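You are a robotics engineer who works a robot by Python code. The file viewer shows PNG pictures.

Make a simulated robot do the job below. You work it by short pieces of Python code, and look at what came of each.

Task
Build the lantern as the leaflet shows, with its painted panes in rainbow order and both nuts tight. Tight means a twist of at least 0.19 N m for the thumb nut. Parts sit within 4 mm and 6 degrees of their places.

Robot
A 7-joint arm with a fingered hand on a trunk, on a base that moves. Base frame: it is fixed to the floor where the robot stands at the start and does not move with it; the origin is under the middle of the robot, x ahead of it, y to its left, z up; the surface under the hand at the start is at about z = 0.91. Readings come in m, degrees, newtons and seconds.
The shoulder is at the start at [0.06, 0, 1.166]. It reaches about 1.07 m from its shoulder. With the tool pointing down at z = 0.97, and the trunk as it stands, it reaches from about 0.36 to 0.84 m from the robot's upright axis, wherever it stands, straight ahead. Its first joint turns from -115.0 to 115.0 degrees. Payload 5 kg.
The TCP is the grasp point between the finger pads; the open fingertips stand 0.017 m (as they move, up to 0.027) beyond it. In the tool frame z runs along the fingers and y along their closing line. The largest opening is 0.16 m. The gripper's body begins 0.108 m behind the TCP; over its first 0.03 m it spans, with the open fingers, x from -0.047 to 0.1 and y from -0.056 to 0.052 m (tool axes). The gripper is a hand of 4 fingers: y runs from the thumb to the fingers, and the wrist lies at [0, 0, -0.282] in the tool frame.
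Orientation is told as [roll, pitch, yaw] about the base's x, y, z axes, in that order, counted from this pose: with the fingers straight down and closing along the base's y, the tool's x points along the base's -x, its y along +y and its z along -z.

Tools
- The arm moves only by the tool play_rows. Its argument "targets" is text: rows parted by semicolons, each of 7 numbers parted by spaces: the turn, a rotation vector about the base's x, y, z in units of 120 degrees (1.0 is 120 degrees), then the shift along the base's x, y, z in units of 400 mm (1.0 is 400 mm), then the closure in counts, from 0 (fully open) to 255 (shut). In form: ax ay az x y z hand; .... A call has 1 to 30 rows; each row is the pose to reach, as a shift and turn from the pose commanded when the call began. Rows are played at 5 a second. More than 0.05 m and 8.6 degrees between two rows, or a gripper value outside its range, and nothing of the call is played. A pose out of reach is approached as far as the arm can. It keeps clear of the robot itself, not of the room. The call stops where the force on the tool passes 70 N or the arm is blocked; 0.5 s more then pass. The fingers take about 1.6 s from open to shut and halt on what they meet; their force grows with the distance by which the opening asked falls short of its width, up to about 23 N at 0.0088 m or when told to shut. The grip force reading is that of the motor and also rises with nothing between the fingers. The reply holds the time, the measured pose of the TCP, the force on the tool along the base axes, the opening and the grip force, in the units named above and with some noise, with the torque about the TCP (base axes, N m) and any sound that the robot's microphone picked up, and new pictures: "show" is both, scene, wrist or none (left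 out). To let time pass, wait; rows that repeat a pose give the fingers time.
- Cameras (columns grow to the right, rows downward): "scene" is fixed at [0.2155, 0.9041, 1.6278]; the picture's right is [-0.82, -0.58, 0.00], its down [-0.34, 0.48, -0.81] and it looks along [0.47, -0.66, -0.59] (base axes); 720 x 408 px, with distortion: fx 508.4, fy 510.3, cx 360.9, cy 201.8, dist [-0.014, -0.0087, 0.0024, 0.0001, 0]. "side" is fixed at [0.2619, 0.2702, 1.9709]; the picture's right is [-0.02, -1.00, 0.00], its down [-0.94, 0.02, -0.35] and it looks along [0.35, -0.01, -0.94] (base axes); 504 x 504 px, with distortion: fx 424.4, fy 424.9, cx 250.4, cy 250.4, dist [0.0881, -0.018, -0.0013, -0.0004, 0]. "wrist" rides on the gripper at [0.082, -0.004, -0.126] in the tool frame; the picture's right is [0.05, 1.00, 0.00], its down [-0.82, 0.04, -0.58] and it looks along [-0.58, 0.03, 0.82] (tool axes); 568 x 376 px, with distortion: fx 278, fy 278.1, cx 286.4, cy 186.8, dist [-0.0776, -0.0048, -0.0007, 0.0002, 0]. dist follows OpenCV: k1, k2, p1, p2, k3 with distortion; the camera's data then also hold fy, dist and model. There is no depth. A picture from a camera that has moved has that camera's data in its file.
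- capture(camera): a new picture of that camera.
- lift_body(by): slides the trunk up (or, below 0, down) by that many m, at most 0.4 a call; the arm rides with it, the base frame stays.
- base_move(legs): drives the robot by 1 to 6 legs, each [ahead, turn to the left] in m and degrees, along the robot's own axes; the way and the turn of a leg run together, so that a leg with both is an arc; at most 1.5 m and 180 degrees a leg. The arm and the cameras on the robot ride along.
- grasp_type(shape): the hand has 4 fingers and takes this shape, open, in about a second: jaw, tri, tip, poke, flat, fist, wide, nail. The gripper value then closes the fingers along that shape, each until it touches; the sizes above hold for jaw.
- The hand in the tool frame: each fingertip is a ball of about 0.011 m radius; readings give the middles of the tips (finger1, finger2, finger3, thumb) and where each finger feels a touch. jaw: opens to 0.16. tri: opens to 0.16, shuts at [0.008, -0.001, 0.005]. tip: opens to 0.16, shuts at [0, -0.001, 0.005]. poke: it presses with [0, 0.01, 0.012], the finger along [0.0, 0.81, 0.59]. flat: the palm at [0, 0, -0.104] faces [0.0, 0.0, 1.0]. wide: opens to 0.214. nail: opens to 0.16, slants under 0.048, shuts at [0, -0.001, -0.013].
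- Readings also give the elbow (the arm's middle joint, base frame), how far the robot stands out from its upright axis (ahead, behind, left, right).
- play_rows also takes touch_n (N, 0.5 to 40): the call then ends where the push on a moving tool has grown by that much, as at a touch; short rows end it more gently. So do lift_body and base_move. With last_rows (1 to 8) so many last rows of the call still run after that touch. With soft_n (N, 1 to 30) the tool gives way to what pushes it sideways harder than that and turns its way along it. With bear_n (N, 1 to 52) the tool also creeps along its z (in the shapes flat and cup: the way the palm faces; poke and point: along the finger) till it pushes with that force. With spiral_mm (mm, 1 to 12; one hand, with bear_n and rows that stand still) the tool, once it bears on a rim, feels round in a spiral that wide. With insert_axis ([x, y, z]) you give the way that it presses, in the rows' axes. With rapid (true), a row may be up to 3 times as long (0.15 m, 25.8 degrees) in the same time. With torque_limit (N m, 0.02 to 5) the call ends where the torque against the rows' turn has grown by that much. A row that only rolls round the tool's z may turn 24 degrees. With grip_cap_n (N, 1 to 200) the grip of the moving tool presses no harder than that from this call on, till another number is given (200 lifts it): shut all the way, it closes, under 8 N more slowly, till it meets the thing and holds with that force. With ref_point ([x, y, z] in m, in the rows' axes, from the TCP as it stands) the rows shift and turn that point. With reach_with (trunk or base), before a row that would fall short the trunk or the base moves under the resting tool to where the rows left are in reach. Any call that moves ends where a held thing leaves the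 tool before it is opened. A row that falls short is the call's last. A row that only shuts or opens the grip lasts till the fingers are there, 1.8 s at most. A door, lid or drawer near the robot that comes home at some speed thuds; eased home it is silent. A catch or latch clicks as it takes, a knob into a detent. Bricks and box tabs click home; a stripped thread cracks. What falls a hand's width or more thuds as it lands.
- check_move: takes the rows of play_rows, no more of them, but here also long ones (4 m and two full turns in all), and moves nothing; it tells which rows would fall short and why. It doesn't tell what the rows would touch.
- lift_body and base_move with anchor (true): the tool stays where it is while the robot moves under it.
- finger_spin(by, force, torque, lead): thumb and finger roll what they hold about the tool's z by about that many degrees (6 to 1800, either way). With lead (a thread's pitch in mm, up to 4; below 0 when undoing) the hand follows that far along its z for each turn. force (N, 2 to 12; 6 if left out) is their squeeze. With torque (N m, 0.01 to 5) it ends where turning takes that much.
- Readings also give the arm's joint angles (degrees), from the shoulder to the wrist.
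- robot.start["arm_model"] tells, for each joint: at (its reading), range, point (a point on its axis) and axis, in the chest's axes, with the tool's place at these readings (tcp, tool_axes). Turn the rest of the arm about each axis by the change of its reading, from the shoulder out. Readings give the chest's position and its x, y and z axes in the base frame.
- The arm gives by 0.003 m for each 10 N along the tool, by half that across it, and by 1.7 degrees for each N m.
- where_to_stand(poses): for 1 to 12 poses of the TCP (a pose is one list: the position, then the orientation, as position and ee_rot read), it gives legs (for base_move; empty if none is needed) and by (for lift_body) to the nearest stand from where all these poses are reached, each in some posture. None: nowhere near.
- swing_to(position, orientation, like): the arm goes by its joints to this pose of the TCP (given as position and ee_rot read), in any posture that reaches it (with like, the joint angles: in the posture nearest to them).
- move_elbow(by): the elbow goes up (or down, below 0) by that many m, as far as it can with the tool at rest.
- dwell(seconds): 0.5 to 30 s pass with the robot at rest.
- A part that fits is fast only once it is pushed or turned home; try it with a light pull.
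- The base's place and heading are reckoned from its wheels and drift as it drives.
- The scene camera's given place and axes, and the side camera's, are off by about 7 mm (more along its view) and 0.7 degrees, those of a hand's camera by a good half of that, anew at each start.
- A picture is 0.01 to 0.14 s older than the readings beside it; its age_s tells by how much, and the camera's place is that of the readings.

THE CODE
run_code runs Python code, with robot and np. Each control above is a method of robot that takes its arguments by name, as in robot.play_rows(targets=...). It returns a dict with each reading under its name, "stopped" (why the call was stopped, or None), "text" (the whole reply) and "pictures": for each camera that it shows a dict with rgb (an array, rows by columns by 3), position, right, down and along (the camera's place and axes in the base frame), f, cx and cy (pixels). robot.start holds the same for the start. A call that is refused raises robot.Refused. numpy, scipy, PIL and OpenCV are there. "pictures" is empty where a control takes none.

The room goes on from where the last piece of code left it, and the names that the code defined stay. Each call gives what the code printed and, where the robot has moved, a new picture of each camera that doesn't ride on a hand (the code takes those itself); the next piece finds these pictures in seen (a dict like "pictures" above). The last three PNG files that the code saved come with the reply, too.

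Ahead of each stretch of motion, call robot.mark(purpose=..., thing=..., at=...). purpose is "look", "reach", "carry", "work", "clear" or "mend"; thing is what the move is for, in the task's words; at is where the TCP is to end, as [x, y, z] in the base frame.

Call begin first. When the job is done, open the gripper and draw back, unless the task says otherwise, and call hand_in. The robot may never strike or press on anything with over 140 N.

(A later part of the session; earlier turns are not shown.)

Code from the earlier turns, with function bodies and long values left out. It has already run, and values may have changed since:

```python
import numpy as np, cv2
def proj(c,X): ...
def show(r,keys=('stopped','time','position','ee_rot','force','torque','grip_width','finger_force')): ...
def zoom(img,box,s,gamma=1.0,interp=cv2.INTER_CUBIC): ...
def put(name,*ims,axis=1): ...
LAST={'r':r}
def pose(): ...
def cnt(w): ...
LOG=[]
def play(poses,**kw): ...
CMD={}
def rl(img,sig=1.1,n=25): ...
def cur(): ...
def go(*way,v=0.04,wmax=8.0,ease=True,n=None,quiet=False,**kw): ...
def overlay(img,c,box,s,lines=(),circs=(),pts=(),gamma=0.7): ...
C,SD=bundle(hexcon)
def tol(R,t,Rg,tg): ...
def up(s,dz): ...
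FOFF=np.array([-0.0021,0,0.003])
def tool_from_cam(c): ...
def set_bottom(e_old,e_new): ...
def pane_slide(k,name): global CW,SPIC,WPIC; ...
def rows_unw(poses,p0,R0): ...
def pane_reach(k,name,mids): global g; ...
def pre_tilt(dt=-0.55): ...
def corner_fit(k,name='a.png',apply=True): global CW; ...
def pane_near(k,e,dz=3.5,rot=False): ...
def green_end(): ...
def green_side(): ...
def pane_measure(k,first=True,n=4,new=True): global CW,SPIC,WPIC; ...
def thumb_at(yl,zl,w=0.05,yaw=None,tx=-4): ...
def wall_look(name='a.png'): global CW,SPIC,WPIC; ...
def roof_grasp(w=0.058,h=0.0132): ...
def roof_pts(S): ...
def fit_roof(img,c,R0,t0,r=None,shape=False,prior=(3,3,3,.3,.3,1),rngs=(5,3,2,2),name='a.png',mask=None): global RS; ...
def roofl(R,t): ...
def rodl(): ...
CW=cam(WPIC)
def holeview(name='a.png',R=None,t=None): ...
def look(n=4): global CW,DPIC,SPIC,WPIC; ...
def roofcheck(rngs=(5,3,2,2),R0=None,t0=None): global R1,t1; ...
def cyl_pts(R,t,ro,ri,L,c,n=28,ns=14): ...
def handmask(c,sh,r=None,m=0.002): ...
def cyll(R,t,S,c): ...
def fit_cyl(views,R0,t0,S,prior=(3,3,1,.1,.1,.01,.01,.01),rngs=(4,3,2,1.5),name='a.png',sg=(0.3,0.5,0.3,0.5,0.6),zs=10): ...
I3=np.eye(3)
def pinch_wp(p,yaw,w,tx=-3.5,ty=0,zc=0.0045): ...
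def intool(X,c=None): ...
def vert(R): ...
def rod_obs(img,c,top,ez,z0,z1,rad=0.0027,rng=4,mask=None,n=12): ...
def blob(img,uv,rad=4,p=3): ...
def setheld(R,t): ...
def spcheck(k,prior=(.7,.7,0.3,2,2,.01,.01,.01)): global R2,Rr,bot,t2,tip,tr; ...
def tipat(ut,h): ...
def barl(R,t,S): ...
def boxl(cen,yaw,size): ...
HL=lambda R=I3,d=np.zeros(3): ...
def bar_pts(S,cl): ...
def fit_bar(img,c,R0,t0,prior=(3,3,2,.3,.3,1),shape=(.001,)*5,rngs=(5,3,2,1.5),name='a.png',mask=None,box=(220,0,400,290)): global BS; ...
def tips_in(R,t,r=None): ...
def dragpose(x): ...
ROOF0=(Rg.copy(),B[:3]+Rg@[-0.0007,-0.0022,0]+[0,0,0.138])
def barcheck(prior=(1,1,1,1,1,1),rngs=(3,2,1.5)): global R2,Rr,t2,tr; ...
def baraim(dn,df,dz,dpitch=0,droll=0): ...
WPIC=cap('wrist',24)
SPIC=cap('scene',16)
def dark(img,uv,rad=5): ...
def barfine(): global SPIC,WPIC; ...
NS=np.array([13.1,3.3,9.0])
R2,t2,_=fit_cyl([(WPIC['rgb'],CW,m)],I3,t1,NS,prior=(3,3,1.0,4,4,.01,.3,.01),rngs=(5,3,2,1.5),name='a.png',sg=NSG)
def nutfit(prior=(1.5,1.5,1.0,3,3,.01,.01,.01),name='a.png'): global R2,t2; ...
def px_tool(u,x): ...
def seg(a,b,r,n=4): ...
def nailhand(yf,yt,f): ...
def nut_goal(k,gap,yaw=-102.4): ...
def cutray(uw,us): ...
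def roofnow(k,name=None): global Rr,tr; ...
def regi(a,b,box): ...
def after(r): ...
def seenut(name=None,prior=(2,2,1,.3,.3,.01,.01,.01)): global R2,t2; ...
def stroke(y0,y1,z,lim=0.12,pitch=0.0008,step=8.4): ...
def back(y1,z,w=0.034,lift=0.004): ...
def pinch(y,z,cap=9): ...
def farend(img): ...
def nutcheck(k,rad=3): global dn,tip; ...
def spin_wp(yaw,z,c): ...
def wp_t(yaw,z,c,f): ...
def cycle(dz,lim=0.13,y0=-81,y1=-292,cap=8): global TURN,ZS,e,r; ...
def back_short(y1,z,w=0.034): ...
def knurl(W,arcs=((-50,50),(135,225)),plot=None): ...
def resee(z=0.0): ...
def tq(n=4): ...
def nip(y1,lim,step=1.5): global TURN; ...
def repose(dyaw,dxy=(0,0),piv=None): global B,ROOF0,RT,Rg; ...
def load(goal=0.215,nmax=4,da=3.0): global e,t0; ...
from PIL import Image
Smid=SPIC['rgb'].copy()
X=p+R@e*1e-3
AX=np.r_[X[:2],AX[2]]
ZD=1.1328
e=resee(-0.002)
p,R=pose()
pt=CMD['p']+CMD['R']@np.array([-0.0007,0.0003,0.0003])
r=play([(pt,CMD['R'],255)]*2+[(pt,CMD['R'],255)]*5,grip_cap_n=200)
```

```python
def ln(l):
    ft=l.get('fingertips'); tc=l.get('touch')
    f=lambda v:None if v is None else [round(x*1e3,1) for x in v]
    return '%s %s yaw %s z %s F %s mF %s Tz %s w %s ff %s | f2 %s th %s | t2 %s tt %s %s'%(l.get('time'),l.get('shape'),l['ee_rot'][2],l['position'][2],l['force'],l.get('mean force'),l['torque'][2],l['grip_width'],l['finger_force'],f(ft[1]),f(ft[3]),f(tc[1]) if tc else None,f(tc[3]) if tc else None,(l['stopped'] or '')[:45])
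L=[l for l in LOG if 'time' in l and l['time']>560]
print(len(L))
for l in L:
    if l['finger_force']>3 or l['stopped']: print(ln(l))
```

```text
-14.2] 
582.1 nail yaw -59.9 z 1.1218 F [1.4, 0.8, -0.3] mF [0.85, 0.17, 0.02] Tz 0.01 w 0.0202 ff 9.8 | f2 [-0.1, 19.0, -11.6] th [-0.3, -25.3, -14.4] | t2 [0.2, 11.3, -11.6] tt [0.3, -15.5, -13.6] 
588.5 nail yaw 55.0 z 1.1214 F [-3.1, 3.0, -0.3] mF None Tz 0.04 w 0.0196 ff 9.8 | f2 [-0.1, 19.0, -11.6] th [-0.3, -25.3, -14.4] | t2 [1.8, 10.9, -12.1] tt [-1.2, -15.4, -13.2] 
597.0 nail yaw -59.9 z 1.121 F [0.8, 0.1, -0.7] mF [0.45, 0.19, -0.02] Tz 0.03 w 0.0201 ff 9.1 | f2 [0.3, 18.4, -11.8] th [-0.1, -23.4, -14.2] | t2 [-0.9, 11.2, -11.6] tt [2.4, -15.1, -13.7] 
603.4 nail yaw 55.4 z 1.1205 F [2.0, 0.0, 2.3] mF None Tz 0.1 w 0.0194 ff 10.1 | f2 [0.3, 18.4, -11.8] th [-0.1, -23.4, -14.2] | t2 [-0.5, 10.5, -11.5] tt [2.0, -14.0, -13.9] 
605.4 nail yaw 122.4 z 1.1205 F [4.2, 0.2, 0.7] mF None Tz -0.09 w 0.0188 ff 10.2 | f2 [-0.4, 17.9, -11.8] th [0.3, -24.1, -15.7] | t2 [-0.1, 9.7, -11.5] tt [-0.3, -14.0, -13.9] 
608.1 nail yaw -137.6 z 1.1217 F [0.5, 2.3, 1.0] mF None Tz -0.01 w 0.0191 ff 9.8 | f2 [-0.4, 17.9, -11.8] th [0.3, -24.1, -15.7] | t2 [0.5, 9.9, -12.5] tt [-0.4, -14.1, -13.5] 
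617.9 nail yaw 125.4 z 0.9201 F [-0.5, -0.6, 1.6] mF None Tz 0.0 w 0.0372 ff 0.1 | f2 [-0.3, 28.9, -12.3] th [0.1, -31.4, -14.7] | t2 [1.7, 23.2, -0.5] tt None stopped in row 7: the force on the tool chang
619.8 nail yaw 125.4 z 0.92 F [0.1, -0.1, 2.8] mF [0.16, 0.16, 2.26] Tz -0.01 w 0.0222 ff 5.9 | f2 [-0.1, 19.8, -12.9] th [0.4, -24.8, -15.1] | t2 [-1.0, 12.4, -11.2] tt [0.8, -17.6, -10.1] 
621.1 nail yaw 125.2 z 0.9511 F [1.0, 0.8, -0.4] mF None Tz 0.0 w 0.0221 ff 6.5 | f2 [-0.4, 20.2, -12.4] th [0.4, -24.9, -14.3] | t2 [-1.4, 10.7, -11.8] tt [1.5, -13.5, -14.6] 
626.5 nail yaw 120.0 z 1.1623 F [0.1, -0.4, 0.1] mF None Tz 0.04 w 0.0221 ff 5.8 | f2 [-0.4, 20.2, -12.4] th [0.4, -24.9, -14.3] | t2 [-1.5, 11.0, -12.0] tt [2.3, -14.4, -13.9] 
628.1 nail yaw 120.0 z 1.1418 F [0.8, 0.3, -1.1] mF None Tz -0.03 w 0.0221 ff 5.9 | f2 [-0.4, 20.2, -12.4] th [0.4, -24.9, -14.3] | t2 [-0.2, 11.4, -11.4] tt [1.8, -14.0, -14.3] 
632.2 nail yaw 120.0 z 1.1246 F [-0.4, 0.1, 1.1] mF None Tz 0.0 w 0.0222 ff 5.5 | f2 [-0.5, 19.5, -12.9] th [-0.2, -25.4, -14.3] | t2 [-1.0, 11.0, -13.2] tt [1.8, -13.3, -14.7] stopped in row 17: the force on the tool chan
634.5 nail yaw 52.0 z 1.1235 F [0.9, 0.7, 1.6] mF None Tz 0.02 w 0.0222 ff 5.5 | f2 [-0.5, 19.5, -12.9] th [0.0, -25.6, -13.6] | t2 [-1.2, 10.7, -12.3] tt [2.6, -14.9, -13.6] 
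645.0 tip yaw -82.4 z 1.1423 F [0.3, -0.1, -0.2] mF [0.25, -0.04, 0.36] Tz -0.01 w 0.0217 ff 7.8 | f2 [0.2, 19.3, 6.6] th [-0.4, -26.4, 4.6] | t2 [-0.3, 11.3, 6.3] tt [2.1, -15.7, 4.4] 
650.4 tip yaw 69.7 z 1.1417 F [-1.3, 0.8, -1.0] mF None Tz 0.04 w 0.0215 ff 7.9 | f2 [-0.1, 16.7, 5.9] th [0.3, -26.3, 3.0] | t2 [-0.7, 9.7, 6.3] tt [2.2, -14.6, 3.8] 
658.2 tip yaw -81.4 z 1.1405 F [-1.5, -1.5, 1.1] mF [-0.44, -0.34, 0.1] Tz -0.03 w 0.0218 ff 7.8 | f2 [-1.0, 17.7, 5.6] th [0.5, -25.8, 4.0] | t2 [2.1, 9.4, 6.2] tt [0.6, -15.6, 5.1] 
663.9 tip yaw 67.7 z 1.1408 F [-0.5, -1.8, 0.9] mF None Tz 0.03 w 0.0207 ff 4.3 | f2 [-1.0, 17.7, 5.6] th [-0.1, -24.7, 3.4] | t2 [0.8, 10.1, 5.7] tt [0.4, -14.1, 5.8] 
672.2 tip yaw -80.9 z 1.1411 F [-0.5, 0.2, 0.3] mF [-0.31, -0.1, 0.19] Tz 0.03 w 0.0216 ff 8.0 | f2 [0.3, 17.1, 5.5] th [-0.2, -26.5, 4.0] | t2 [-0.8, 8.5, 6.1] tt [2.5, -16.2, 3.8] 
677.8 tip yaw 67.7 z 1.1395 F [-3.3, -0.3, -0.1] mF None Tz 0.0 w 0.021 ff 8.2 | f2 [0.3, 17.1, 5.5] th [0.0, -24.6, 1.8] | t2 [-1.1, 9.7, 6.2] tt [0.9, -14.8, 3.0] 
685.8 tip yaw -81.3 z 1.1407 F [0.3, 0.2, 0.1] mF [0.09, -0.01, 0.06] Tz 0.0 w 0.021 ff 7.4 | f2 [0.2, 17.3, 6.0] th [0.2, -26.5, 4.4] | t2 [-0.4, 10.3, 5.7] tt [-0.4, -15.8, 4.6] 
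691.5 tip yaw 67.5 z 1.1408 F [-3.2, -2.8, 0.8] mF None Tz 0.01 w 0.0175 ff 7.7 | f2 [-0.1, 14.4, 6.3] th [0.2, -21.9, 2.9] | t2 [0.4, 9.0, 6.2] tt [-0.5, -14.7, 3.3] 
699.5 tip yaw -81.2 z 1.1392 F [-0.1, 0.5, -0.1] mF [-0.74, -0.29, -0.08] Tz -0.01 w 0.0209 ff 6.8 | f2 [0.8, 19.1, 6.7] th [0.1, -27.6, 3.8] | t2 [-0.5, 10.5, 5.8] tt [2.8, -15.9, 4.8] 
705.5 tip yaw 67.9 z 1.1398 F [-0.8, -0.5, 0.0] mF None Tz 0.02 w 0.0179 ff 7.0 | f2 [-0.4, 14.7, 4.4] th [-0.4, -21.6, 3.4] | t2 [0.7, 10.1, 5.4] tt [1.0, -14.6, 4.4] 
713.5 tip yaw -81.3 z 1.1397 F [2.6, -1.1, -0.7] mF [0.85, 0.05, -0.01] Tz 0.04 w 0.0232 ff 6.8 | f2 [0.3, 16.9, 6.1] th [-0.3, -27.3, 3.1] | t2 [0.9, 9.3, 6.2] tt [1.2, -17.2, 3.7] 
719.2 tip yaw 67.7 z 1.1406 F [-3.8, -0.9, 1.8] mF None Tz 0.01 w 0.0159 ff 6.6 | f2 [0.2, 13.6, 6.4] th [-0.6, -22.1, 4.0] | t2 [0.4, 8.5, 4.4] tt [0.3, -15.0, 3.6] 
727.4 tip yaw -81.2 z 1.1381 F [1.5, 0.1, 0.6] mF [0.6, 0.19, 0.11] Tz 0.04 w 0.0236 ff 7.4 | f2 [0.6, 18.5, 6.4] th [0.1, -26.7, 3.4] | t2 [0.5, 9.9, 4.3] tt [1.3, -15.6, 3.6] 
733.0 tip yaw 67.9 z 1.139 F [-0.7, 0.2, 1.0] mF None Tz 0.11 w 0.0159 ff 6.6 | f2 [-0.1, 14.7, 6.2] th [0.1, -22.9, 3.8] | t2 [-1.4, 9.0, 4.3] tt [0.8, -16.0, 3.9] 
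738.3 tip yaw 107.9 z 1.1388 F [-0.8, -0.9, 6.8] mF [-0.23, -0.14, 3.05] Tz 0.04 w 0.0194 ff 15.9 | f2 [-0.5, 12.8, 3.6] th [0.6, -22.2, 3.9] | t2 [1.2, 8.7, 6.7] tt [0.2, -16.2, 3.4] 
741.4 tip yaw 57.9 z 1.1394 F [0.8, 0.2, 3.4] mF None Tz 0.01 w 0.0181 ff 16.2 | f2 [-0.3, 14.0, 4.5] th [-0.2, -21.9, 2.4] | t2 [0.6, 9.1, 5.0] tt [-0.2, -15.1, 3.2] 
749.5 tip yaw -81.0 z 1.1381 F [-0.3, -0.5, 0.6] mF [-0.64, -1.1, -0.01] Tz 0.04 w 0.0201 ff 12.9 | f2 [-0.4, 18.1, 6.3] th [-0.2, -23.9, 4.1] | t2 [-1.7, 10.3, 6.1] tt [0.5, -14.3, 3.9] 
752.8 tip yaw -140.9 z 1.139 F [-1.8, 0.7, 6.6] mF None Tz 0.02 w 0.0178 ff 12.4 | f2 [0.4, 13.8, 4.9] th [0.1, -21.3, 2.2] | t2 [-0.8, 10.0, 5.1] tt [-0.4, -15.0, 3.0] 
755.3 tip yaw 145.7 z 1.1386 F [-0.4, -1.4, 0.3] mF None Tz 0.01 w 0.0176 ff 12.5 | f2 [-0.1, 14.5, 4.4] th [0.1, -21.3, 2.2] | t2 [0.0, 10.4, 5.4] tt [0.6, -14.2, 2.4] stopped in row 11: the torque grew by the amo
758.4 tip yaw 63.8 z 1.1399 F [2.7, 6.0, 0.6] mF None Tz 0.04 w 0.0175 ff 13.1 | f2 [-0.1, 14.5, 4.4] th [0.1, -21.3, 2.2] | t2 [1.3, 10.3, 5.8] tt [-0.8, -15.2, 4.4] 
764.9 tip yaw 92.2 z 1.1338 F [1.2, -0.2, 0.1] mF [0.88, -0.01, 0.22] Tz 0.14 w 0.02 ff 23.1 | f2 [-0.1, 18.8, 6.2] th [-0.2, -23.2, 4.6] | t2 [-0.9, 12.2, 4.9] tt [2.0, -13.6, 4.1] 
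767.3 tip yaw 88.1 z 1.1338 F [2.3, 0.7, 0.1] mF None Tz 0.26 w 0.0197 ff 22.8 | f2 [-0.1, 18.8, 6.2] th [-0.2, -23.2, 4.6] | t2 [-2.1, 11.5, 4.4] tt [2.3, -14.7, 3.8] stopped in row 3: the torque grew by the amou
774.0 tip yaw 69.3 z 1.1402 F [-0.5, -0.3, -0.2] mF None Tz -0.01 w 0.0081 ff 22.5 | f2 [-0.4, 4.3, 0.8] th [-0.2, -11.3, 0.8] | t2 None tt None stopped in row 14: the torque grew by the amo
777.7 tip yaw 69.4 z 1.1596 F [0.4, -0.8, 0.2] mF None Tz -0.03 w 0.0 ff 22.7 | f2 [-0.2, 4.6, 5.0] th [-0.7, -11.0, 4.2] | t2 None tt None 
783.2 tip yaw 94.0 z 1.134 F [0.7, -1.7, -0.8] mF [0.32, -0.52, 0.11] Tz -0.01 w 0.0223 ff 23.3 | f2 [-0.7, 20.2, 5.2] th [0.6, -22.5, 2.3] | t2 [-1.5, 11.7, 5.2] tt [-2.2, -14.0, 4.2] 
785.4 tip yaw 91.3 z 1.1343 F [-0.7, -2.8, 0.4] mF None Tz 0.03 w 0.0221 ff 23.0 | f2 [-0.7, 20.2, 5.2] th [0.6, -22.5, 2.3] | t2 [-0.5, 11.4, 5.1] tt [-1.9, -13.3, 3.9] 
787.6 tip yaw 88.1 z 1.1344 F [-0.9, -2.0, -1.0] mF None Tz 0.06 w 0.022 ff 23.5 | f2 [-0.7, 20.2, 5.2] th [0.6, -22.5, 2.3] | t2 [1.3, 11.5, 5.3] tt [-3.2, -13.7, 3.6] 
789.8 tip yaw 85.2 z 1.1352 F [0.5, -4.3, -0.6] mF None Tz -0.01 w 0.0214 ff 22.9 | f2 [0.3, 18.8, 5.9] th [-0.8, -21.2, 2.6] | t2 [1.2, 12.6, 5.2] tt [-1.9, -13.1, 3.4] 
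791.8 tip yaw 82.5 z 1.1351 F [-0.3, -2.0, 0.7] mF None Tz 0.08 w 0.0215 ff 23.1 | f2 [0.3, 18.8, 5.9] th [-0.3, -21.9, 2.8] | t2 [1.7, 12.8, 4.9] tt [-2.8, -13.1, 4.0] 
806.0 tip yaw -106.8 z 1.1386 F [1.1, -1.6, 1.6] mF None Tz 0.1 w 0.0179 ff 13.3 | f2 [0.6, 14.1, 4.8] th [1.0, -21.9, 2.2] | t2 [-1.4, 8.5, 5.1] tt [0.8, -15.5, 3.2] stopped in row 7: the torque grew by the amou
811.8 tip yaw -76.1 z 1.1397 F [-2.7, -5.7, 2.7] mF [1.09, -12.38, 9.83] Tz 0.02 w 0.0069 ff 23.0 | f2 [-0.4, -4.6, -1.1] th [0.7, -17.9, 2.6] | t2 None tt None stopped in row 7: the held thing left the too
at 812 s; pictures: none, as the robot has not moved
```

```python
L=[l for l in LOG if 'time' in l and 500<l['time']<650]
for l in L:
    if (l['finger_force']>3 and l['position'][2]<1.15 and l['position'][2]>1.1) or l['stopped'] or 'roll' in l.get('text',''): print(ln(l))
for l in LOG:
    if any('roll' in k or 'spin' in k for k in l) or 'rolled' in l.get('text',''): print(l['text'][-500:]); print('---')
```

```text
520.7 nail yaw 77.6 z 1.1258 F [0.7, -1.1, -0.4] mF [-0.08, -0.28, 0.01] Tz 0.0 w 0.0273 ff 0.1 | f2 [-0.2, 24.0, -11.2] th [0.4, -26.7, -13.8] | t2 None tt None 
527.1 nail yaw 37.3 z 1.1255 F [0.1, 0.3, -0.7] mF [0.09, 0.52, 0.08] Tz -0.01 w 0.0289 ff 0.0 | f2 [0.0, 25.4, -11.0] th [-0.2, -28.2, -13.7] | t2 None tt None 
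534.1 nail yaw -57.8 z 1.1232 F [0.2, 0.9, 0.2] mF None Tz 0.03 w 0.0216 ff 4.5 | f2 [0.1, 19.8, -12.0] th [0.0, -25.0, -14.6] | t2 [-2.6, 10.2, -11.7] tt [2.1, -13.8, -15.2] 
539.0 nail yaw 118.1 z 1.1231 F [-0.7, 1.7, 0.8] mF None Tz 0.04 w 0.0186 ff 7.2 | f2 [-0.8, 19.4, -10.9] th [-0.6, -24.0, -13.6] | t2 [0.2, 11.2, -11.6] tt [2.3, -14.5, -13.8] 
541.1 nail yaw 55.4 z 1.1229 F [2.0, 0.4, 0.3] mF None Tz 0.07 w 0.0184 ff 7.3 | f2 [-0.8, 19.4, -10.9] th [-0.6, -24.0, -13.6] | t2 [-1.1, 11.4, -11.1] tt [1.8, -13.8, -13.9] 
549.6 nail yaw -58.0 z 1.1234 F [0.8, -0.2, 0.8] mF [0.06, 0.01, 0.35] Tz -0.05 w 0.0202 ff 3.1 | f2 [-0.1, 18.8, -11.4] th [0.7, -26.0, -14.5] | t2 [2.1, 11.0, -11.2] tt [-1.1, -15.2, -13.5] 
556.1 nail yaw 55.0 z 1.1239 F [-1.5, 0.6, 0.6] mF None Tz 0.1 w 0.0181 ff 3.1 | f2 [-1.1, 17.7, -12.9] th [0.5, -23.7, -13.7] | t2 [0.1, 9.9, -11.6] tt [-0.5, -14.0, -13.9] 
566.9 nail yaw -60.0 z 1.124 F [-0.9, -0.1, 0.6] mF [0.07, -0.16, 0.08] Tz -0.04 w 0.0199 ff 8.6 | f2 [0.6, 19.4, -11.6] th [-0.7, -25.0, -14.7] | t2 [1.9, 11.1, -11.9] tt [0.5, -14.6, -14.0] 
573.4 nail yaw 55.1 z 1.1233 F [-1.0, -1.2, 0.4] mF None Tz 0.01 w 0.0185 ff 4.7 | f2 [-0.4, 17.2, -11.7] th [0.1, -24.9, -13.9] | t2 [0.7, 10.1, -12.1] tt [-0.7, -13.6, -14.2] 
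582.1 nail yaw -59.9 z 1.1218 F [1.4, 0.8, -0.3] mF [0.85, 0.17, 0.02] Tz 0.01 w 0.0202 ff 9.8 | f2 [-0.1, 19.0, -11.6] th [-0.3, -25.3, -14.4] | t2 [0.2, 11.3, -11.6] tt [0.3, -15.5, -13.6] 
588.5 nail yaw 55.0 z 1.1214 F [-3.1, 3.0, -0.3] mF None Tz 0.04 w 0.0196 ff 9.8 | f2 [-0.1, 19.0, -11.6] th [-0.3, -25.3, -14.4] | t2 [1.8, 10.9, -12.1] tt [-1.2, -15.4, -13.2] 
597.0 nail yaw -59.9 z 1.121 F [0.8, 0.1, -0.7] mF [0.45, 0.19, -0.02] Tz 0.03 w 0.0201 ff 9.1 | f2 [0.3, 18.4, -11.8] th [-0.1, -23.4, -14.2] | t2 [-0.9, 11.2, -11.6] tt [2.4, -15.1, -13.7] 
603.4 nail yaw 55.4 z 1.1205 F [2.0, 0.0, 2.3] mF None Tz 0.1 w 0.0194 ff 10.1 | f2 [0.3, 18.4, -11.8] th [-0.1, -23.4, -14.2] | t2 [-0.5, 10.5, -11.5] tt [2.0, -14.0, -13.9] 
605.4 nail yaw 122.4 z 1.1205 F [4.2, 0.2, 0.7] mF None Tz -0.09 w 0.0188 ff 10.2 | f2 [-0.4, 17.9, -11.8] th [0.3, -24.1, -15.7] | t2 [-0.1, 9.7, -11.5] tt [-0.3, -14.0, -13.9] 
608.1 nail yaw -137.6 z 1.1217 F [0.5, 2.3, 1.0] mF None Tz -0.01 w 0.0191 ff 9.8 | f2 [-0.4, 17.9, -11.8] th [0.3, -24.1, -15.7] | t2 [0.5, 9.9, -12.5] tt [-0.4, -14.1, -13.5] 
617.9 nail yaw 125.4 z 0.9201 F [-0.5, -0.6, 1.6] mF None Tz 0.0 w 0.0372 ff 0.1 | f2 [-0.3, 28.9, -12.3] th [0.1, -31.4, -14.7] | t2 [1.7, 23.2, -0.5] tt None stopped in row 7: the force on the tool chang
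628.1 nail yaw 120.0 z 1.1418 F [0.8, 0.3, -1.1] mF None Tz -0.03 w 0.0221 ff 5.9 | f2 [-0.4, 20.2, -12.4] th [0.4, -24.9, -14.3] | t2 [-0.2, 11.4, -11.4] tt [1.8, -14.0, -14.3] 
632.2 nail yaw 120.0 z 1.1246 F [-0.4, 0.1, 1.1] mF None Tz 0.0 w 0.0222 ff 5.5 | f2 [-0.5, 19.5, -12.9] th [-0.2, -25.4, -14.3] | t2 [-1.0, 11.0, -13.2] tt [1.8, -13.3, -14.7] stopped in row 17: the force on the tool chan
634.5 nail yaw 52.0 z 1.1235 F [0.9, 0.7, 1.6] mF None Tz 0.02 w 0.0222 ff 5.5 | f2 [-0.5, 19.5, -12.9] th [0.0, -25.6, -13.6] | t2 [-1.2, 10.7, -12.3] tt [2.6, -14.9, -13.6] 
645.0 tip yaw -82.4 z 1.1423 F [0.3, -0.1, -0.2] mF [0.25, -0.04, 0.36] Tz -0.01 w 0.0217 ff 7.8 | f2 [0.2, 19.3, 6.6] th [-0.4, -26.4, 4.6] | t2 [-0.3, 11.3, 6.3] tt [2.1, -15.7, 4.4] 
ips: [[0.0301, 0.124, -0.0154], [-0.0002, 0.024, -0.0112], [-0.0301, 0.1245, -0.0145], [0.0004, -0.0267, -0.0138]]
joint angles: [-79.0, 70.9, -86.6, 101.9, 41.0, 99.7, 139.5]
elbow: [0.2622, 0.5943, 1.4421]
trunk travel left (down, up): [-0.927, 0.063]
robot x, y, heading: [0.0871, 0.25, -1.3]
stands out: [0.64, 0.302, 0.434, 0.345]
chest position: [0.0856, 0.2495, 1.3183]
chest axes: [[0.9998, -0.0186, -0.0001], [0.0186, 0.9998, -0.0002], [0.0001, 0.0002, 1.0]]
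fingers rolled: 360.0
strokes: 3
---
tips: [[0.0299, 0.1239, -0.0138], [0.0, 0.0254, -0.011], [-0.0297, 0.1236, -0.0138], [-0.0002, -0.0282, -0.0137]]
joint angles: [-79.0, 79.1, -93.1, 101.9, 42.8, 110.5, 172.4]
elbow: [0.2651, 0.6121, 1.3912]
trunk travel left (down, up): [-0.927, 0.063]
robot x, y, heading: [0.0871, 0.25, -1.3]
stands out: [0.617, 0.302, 0.442, 0.345]
chest position: [0.0856, 0.2495, 1.3183]
chest axes: [[0.9998, -0.0186, -0.0001], [0.0186, 0.9998, -0.0002], [0.0001, 0.0002, 1.0]]
fingers rolled: 40.0
strokes: 1
---
at 812 s; pictures: none, as the robot has not moved
```

```python
def scene_roof(img,R0,t0,prior=(8,8,1,1,1,3),name=None,extra=None):
    c=C['S']; m=np.zeros(img.shape[:2],np.uint8)
    Pb=np.array([[x,y,z] for x in(-0.108,0.108) for y in(-0.015,0.015) for z in(0.013,-0.01)]); 
    P=Pb@R0.T+t0+R0@np.array([0,0,1.122-ROOF0[1][2]]); cv2.fillConvexPoly(m,cv2.convexHull(np.int32(proj(c,P))),1)
    for sx in(-0.0887,0.0887):
        P=np.array([[sx+x,y,z] for x in(-0.007,0.007) for y in(-0.007,0.007) for z in(0,0.055)])@R0.T+t0; cv2.fillConvexPoly(m,cv2.convexHull(np.int32(proj(c,P))),1)
    if extra is not None: m|=extra
    R,t=fit_roof(img,c,R0,t0,prior=prior,rngs=(5,4,3,2,1.5),name=None,mask=m>0)
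    if name: put(name,overlay(rl(img),c,(170,220,345,408),5,roofl(R,t)))
    return R,t
print(ROOF0)
Ra,ta=scene_roof(Smid,*ROOF0,name='a.png'); print(ta,tol(Ra,ta,*ROOF0).round(2))
Rb,tb=scene_roof(SPIC['rgb'],Ra,ta+[0,0.011,0],name='b.png'); print(tb,(tb-ta)*1e3,tol(Rb,tb,Ra,ta).round(2))
```

```text
(array([[-0.0387,  0.9993,  0.    ],
       [-0.9993, -0.0387,  0.    ],
       [ 0.    ,  0.    ,  1.    ]]), array([0.6411, 0.5718, 1.0669]))
roof fit [ 0.   -0.8   0.9   1.03  1.13  0.23  0.   -0.   -0.    0.    0.  ] sd [0.37 0.45 0.58 0.12 0.17 0.16] n 90 med 0.24
[0.6403 0.5718 1.0678] [ 0.   -0.8   0.9   1.03  1.13  0.23]
roof fit [ 3.6  -0.94 -0.77  0.38  0.25 -0.66 -0.   -0.    0.    0.    0.  ] sd [0.5  0.53 0.75 0.14 0.17 0.17] n 88 med 0.21
[0.6392 0.5793 1.0669] [-1.0466  7.4506 -0.8544] [-7.39 -1.32 -0.98  0.38  0.25 -0.66]
at 812 s; pictures: a.png, b.png
```

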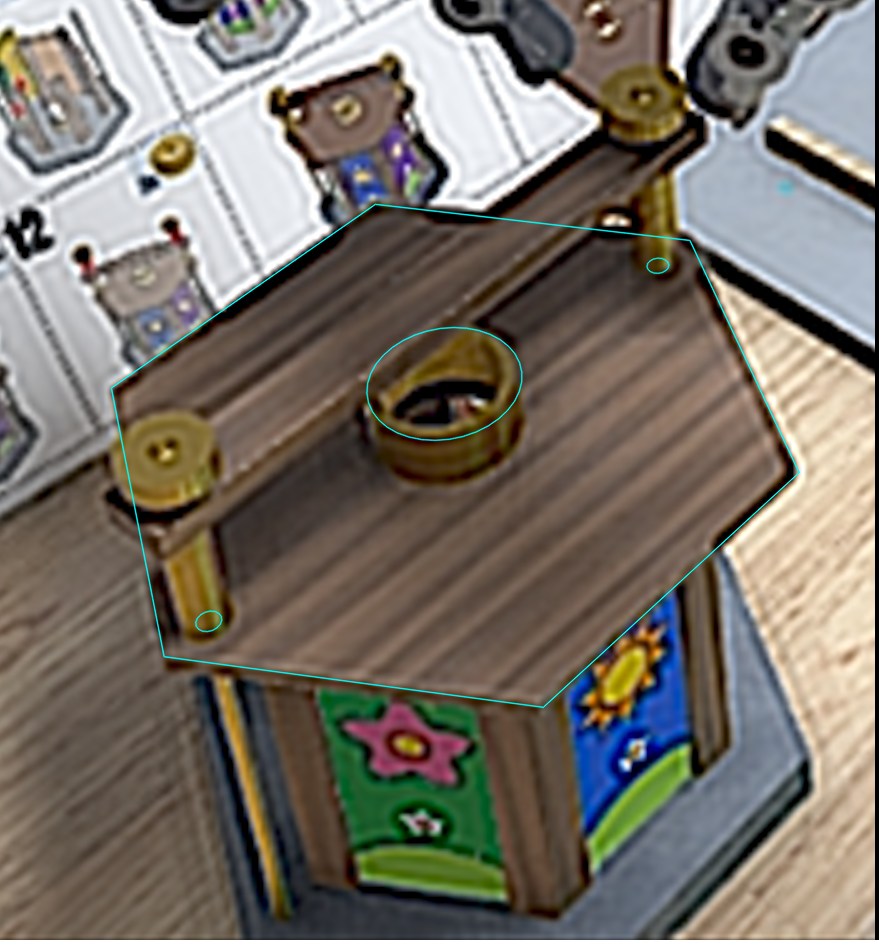

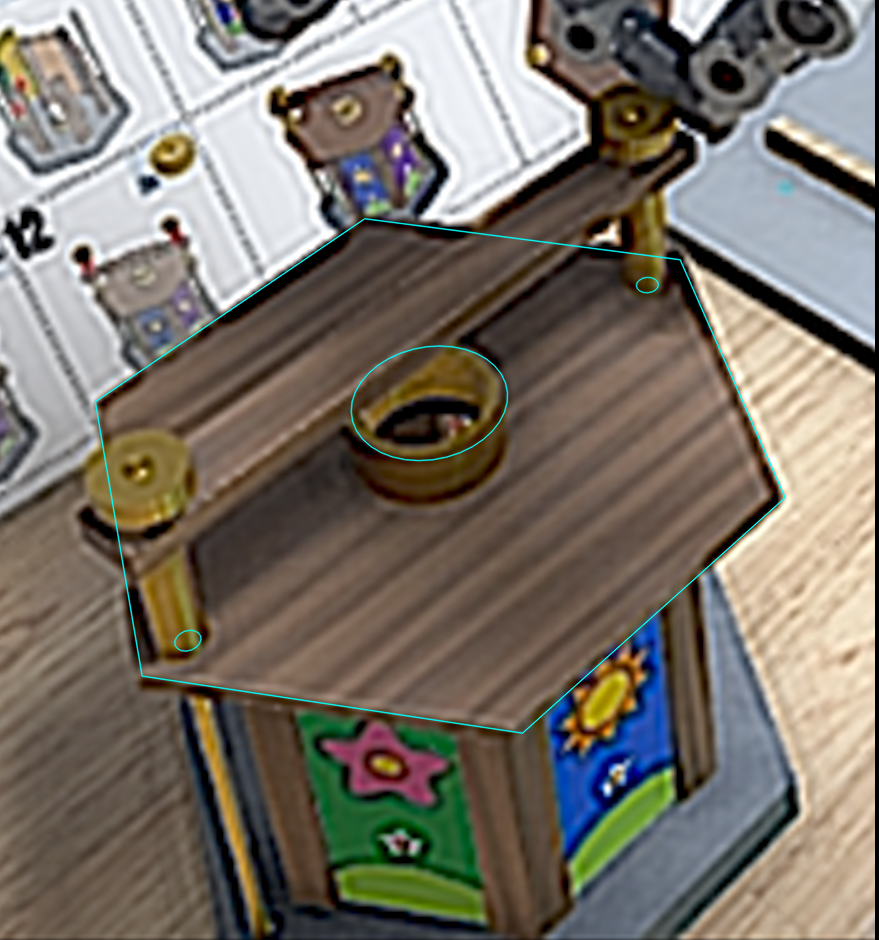

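```python
DXY=np.array([-0.001,0.0075])
setheld(I3,np.array([0.6400,0.4800,1.1330])+np.r_[DXY,0]); e=seenut(prior=(3,3,.7,.3,.3,.01,.01,.01))
put('a.png',overlay(rl(WPIC['rgb']),CW,(205,80,375,225),6,cyll(R2,t2,NS,CW)))
p,R=pose(); print(p+R@e*1e-3, cur())
```

```text
cyl fit [-2.33  1.18 -1.36  0.03  0.17 -0.   -0.    0.  ] sd [0.13 0.21 0.49 0.3  0.29 0.01 0.01 0.01] n [27] med [0.38] t [0.6367 0.4887 1.1316]
nut in tool [17.7 -1.9  2.6]
[0.6363 0.49   1.1368] [  0.6422   0.4732   1.1397 -76.0769  -3.2999  -0.4007 255.    ]
at 812 s; pictures: a.png
```

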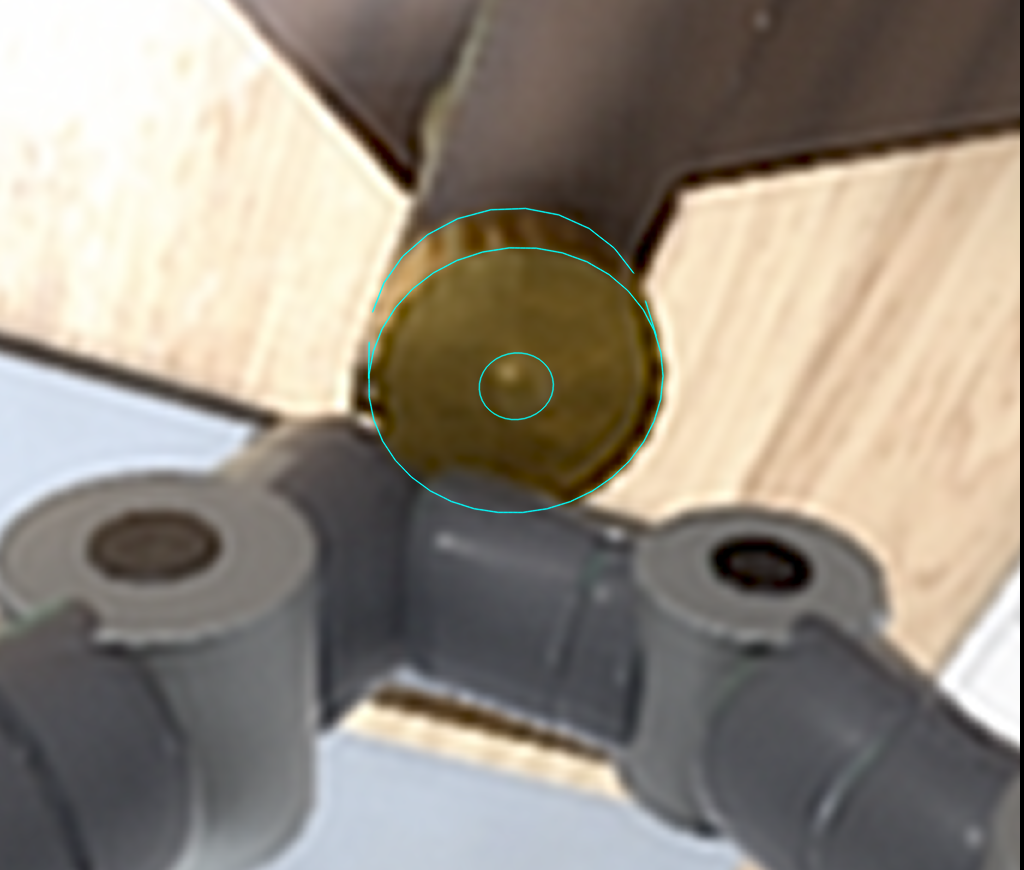

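```python
AX=np.array([0.6378,0.4898,AX[2]]); c=cnt(0.036)
robot.mark(purpose="mend",thing="first thumb nut",at=[float(x) for x in spin_wp(-98.5,1.134,0)[:3]])
s=cur(); s[4]=-3; s[5]=0
w1=up(s,0.008); w1[1]-=0.002
w2=up(s,0.015); w2[6]=c; w2[3]-=4
w3=spin_wp(-93,1.155,c); w4=spin_wp(-98.5,1.141,c)
r=go(w1,w2,w3,w4,v=0.007); print(r.get('touch'),r['fingertips'])
look(8); e=resee(0.005); p,R=pose(); print(p-CMD['p'],p+R@e*1e-3)
put('a.png',overlay(rl(WPIC['rgb']),CW,(205,100,375,245),6,cyll(R2,t2,NS,CW)))
```

```text
{'stopped': None, 'time': 813.9, 'position': [0.6398, 0.4931, 1.1379], 'ee_rot': [3.0, -0.1, -98.4], 'force': [0.9, 0.4, -0.5], 'torque': [0.0, 0.02, 0.0], 'grip_width': 0.0345, 'finger_force': 0.2}
None [[0.0304, 0.1221, -0.013], [-0.0003, 0.0292, 0.0065], [-0.0307, 0.1248, -0.0144], [0.0006, -0.0306, 0.0048]]
cyl fit [-2.84  0.41  0.77 -0.2   0.03  0.    0.    0.  ] sd [0.09 0.37 0.61 0.29 0.3  0.01 0.01 0.01] n [24] med [0.34] t [0.6354 0.4918 1.1309]
nut in tool [ 0.5 -4.8  4.1]
[ 0.0004  0.0035 -0.0031] [0.6353 0.4942 1.1336]
at 814 s; pictures: scene, side, a.png
```

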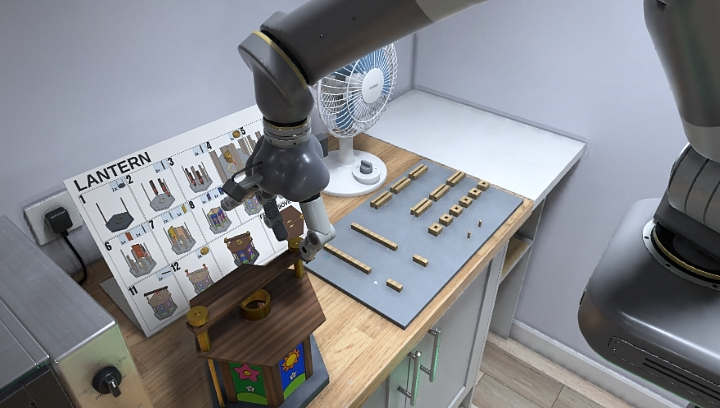

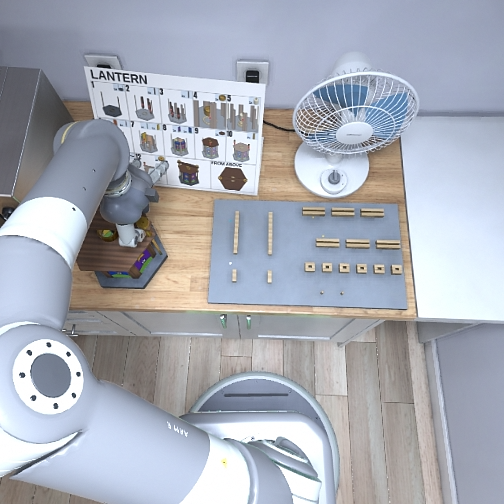

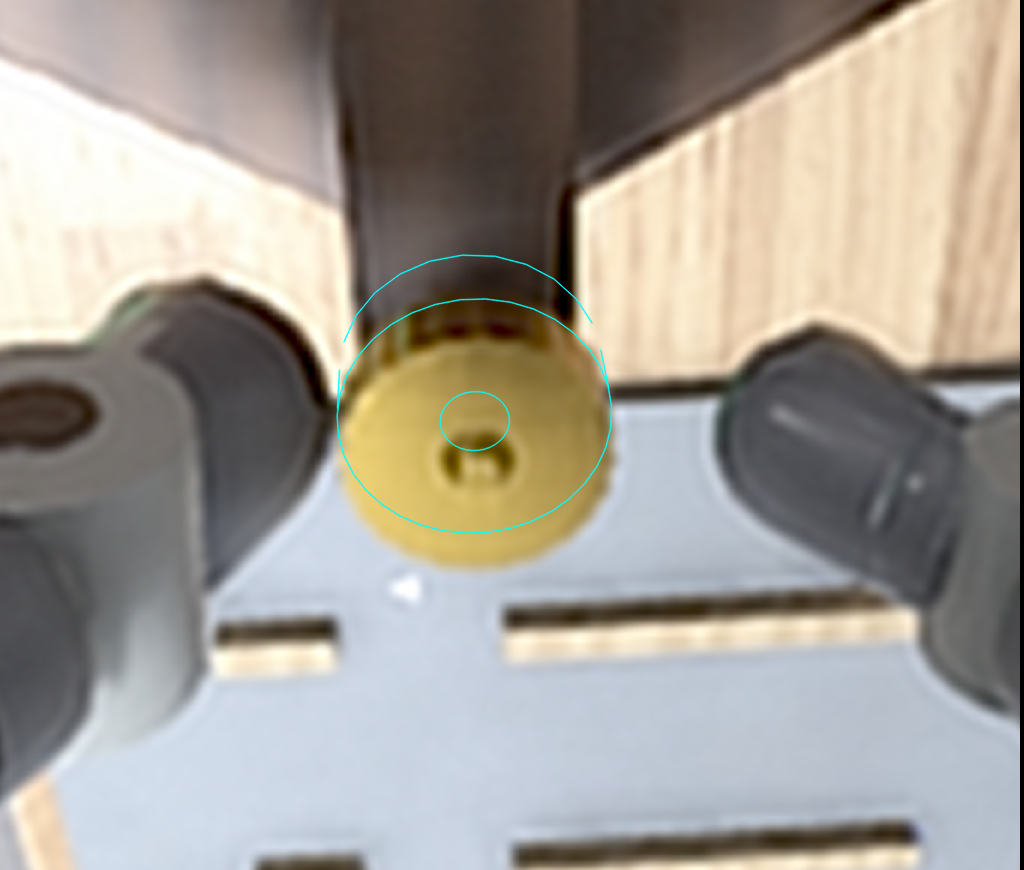

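```python
CMD['p']=pose()[0]
p,Rt=tool_from_cam(CW); setheld(I3,p+Rt@(FOFF+[-0.003,-0.0045,0.002])); e=seenut(); e=seenut()
p,R=pose(); print(p+R@e*1e-3)
put('a.png',overlay(rl(WPIC['rgb']),CW,(205,100,375,245),6,cyll(R2,t2,NS,CW)))
```

```text
cyl fit [ 0.21  0.38 -0.38 -0.06 -0.08 -0.    0.    0.  ] sd [0.06 0.29 0.44 0.27 0.28 0.01 0.01 0.01] n [40] med [0.15] t [0.6353 0.4887 1.1326]
nut in tool [-2.6 -4.4  2.4]
cyl fit [ 0.   -0.05 -0.08 -0.07 -0.08 -0.    0.    0.  ] sd [0.06 0.3  0.44 0.27 0.28 0.01 0.01 0.01] n [40] med [0.15] t [0.6353 0.4887 1.1325]
nut in tool [-2.6 -4.4  2.5]
[0.6352 0.4911 1.1352]
at 814 s; pictures: a.png
```

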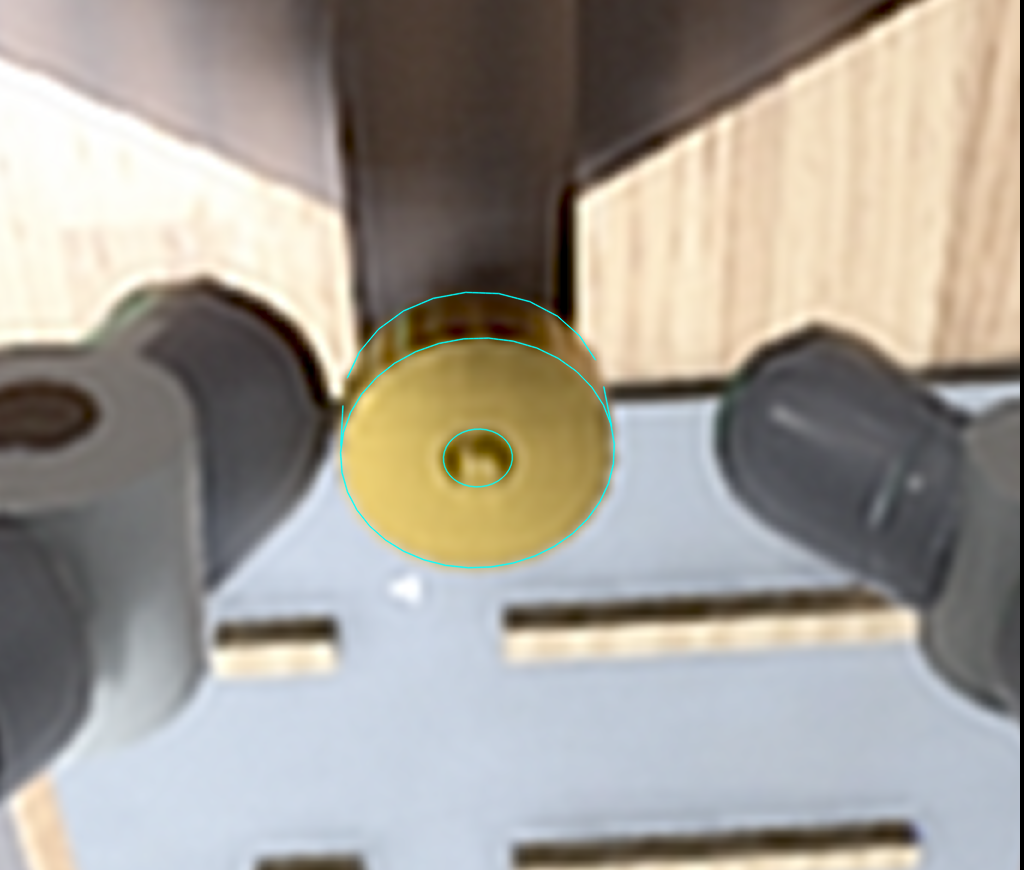

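```python
d=(e-np.array([0,-1.6,-1.7]))*1e-3
pt=CMD['p']+CMD['R']@d; s=cur(); s[:3]=pt; print(d,pt)
r=go(s,v=0.003); print(r.get('touch'),r['fingertips'])
look(10); e=resee(-0.0017); e=seenut(); p,R=pose(); print(p-CMD['p'],p+R@e*1e-3)
p_,Rt=tool_from_cam(CW); ls=[]
for i in(1,3):
    cc=p_+Rt@(FOFF+np.array(r['fingertips'][i])); v=cc-CW['t']; v/=np.linalg.norm(v); a=np.cross(v,[0,0,1]); a/=np.linalg.norm(a); b=np.cross(v,a)
    ls.append(np.array([cc+0.011*(np.cos(t)*a+np.sin(t)*b) for t in np.linspace(0,2*np.pi,40)]))
put('a.png',overlay(rl(WPIC['rgb']),CW,(205,105,375,250),6,cyll(R2,t2,NS,CW)+ls))
```

```text
[-0.0026 -0.0028  0.0042] [0.6369 0.4909 1.1336]
{'stopped': None, 'time': 815.2, 'position': [0.6366, 0.4903, 1.1342], 'ee_rot': [3.1, -0.1, -98.2], 'force': [0.1, -0.9, -0.1], 'torque': [0.0, -0.02, -0.01], 'grip_width': 0.0345, 'finger_force': 0.0}
None [[0.0304, 0.1221, -0.013], [-0.0003, 0.0292, 0.0065], [-0.0307, 0.1248, -0.0144], [0.0006, -0.0306, 0.0048]]
cyl fit [ 1.61 -0.96 -0.7  -0.02 -0.03 -0.    0.    0.  ] sd [0.06 0.31 0.44 0.27 0.29 0.01 0.01 0.01] n [37] med [0.19] t [0.6357 0.4877 1.1321]
nut in tool [-0.2 -0.3 -0.9]
cyl fit [-0.01 -0.12 -0.16 -0.07 -0.03 -0.    0.    0.  ] sd [0.06 0.3  0.44 0.27 0.28 0.01 0.01 0.01] n [37] med [0.19] t [0.6357 0.4875 1.1319]
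nut in tool [-0.3 -0.3 -0.7]
[-0.0003 -0.0006  0.0006] [0.6362 0.49   1.1349]
at 815 s; pictures: scene, side, a.png
```

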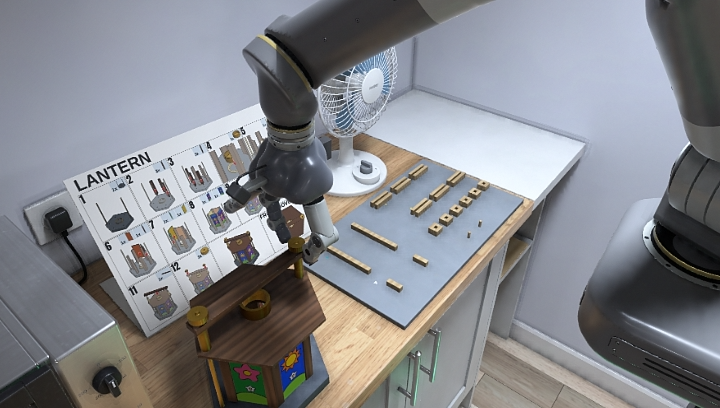

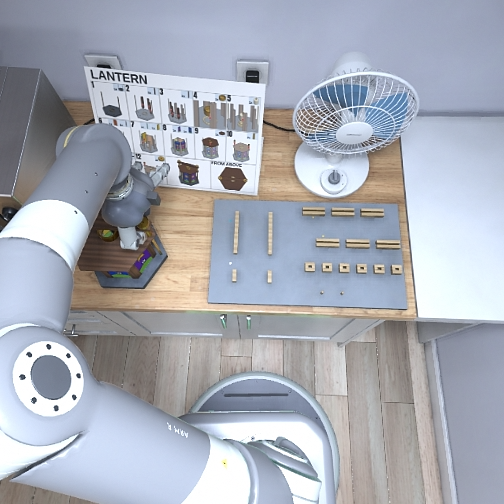

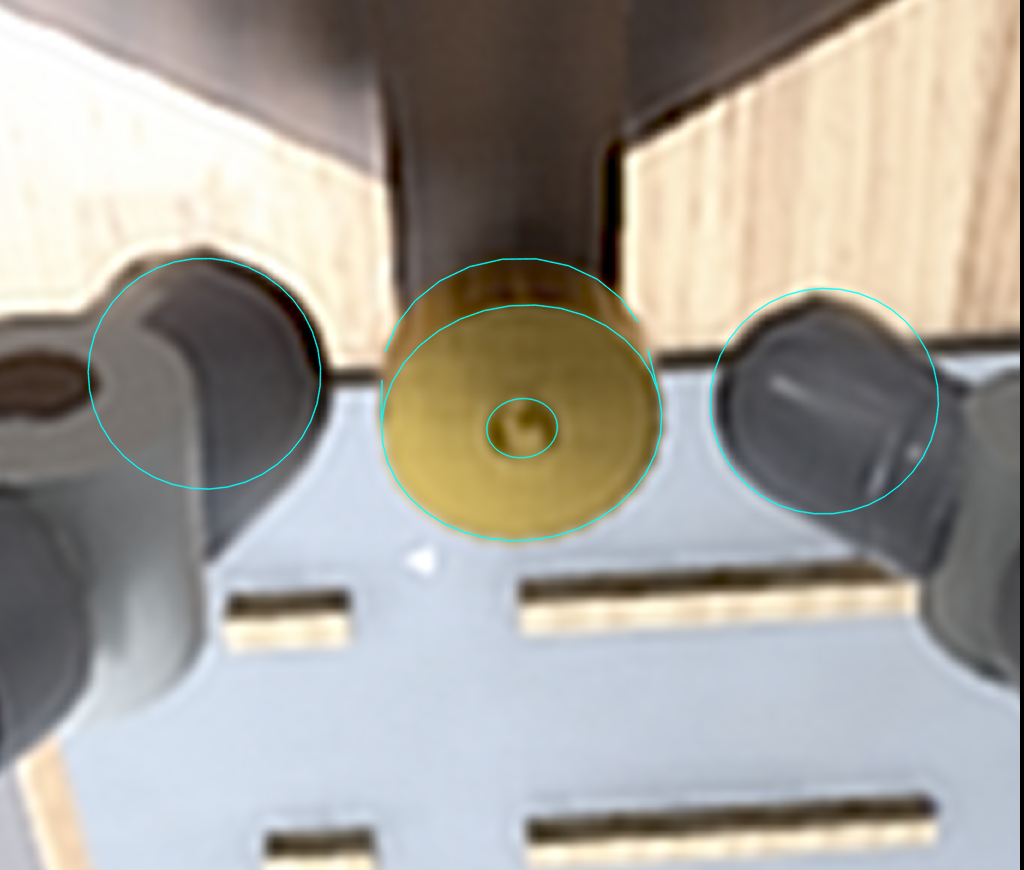

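```python
robot.mark(purpose="work",thing="first thumb nut",at=[float(x) for x in CMD['p']])
def feel(n=3):
    T=[];Z=[];Fs=[]
    for i in range(n):
        r=robot.dwell(seconds=0.5); LAST['r']=r; LOG.append(r); tc=r.get('touch'); Z.append(r['torque'][2]); Fs.append(r['mean force'])
        if tc and tc[1] and tc[3]: T.append(np.r_[tc[1],tc[3]]*1e3)
    ft=np.array(r['fingertips'])*1e3; print('tz',Z,'F',np.round(Fs[-1],1),'w',r['grip_width'],'ff',r['finger_force'],'tips',ft[1].round(1),ft[3].round(1))
    if T:
        print(np.round(T,1)); T=np.mean(T,0); print('mean x %.1f  dx %.1f  sep %.1f  z %.1f %.1f'%((T[0]+T[3])/2,T[3]-T[0],T[1]-T[4],T[2],T[5]))
    return float(np.mean(Z))
r=play([(CMD['p'],CMD['R'],255)]*3,grip_cap_n=7); show(r); print(ln(r))
t0=feel(3); look(6); e=seenut()
put('a.png',overlay(rl(WPIC['rgb']),CW,(205,105,375,250),6,cyll(R2,t2,NS,CW)))
```

```text
{'stopped': None, 'time': 817.1, 'position': [0.6365, 0.4907, 1.1337], 'ee_rot': [3.1, -0.1, -98.2], 'force': [-3.0, -0.4, -0.4], 'torque': [-0.01, 0.02, -0.04], 'grip_width': 0.0206, 'finger_force': 6.5}
817.1 tip yaw -98.2 z 1.1337 F [-3.0, -0.4, -0.4] mF [-1.35, -0.2, 0.15] Tz -0.04 w 0.0206 ff 6.5 | f2 [0.0, 21.0, 6.3] th [-0.2, -23.7, 4.1] | t2 [-0.2, 13.2, 5.6] tt [0.4, -12.8, 5.2] 
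tz [0.01, 0.02, 0.0] F [-2.1 -0.  -0. ] w 0.0206 ff 6.8 tips [ 0.  21.   6.3] [ -0.2 -23.7   4.1]
[[ -0.1  13.1   6.1   0.  -13.5   4.8]
 [ -0.5  12.2   5.4  -0.5 -13.1   4.4]
 [ -0.2  11.9   6.1   0.1 -13.6   5.9]]
mean x -0.2  dx 0.1  sep 25.8  z 5.9 5.0
cyl fit [ 0.19 -0.29  0.56 -0.04  0.05  0.    0.    0.  ] sd [0.08 0.35 0.5  0.28 0.29 0.01 0.01 0.01] n [32] med [0.2] t [0.6358 0.4877 1.132 ]
nut in tool [-0.6 -0.  -1.3]
at 819 s; pictures: scene, side, a.png
```

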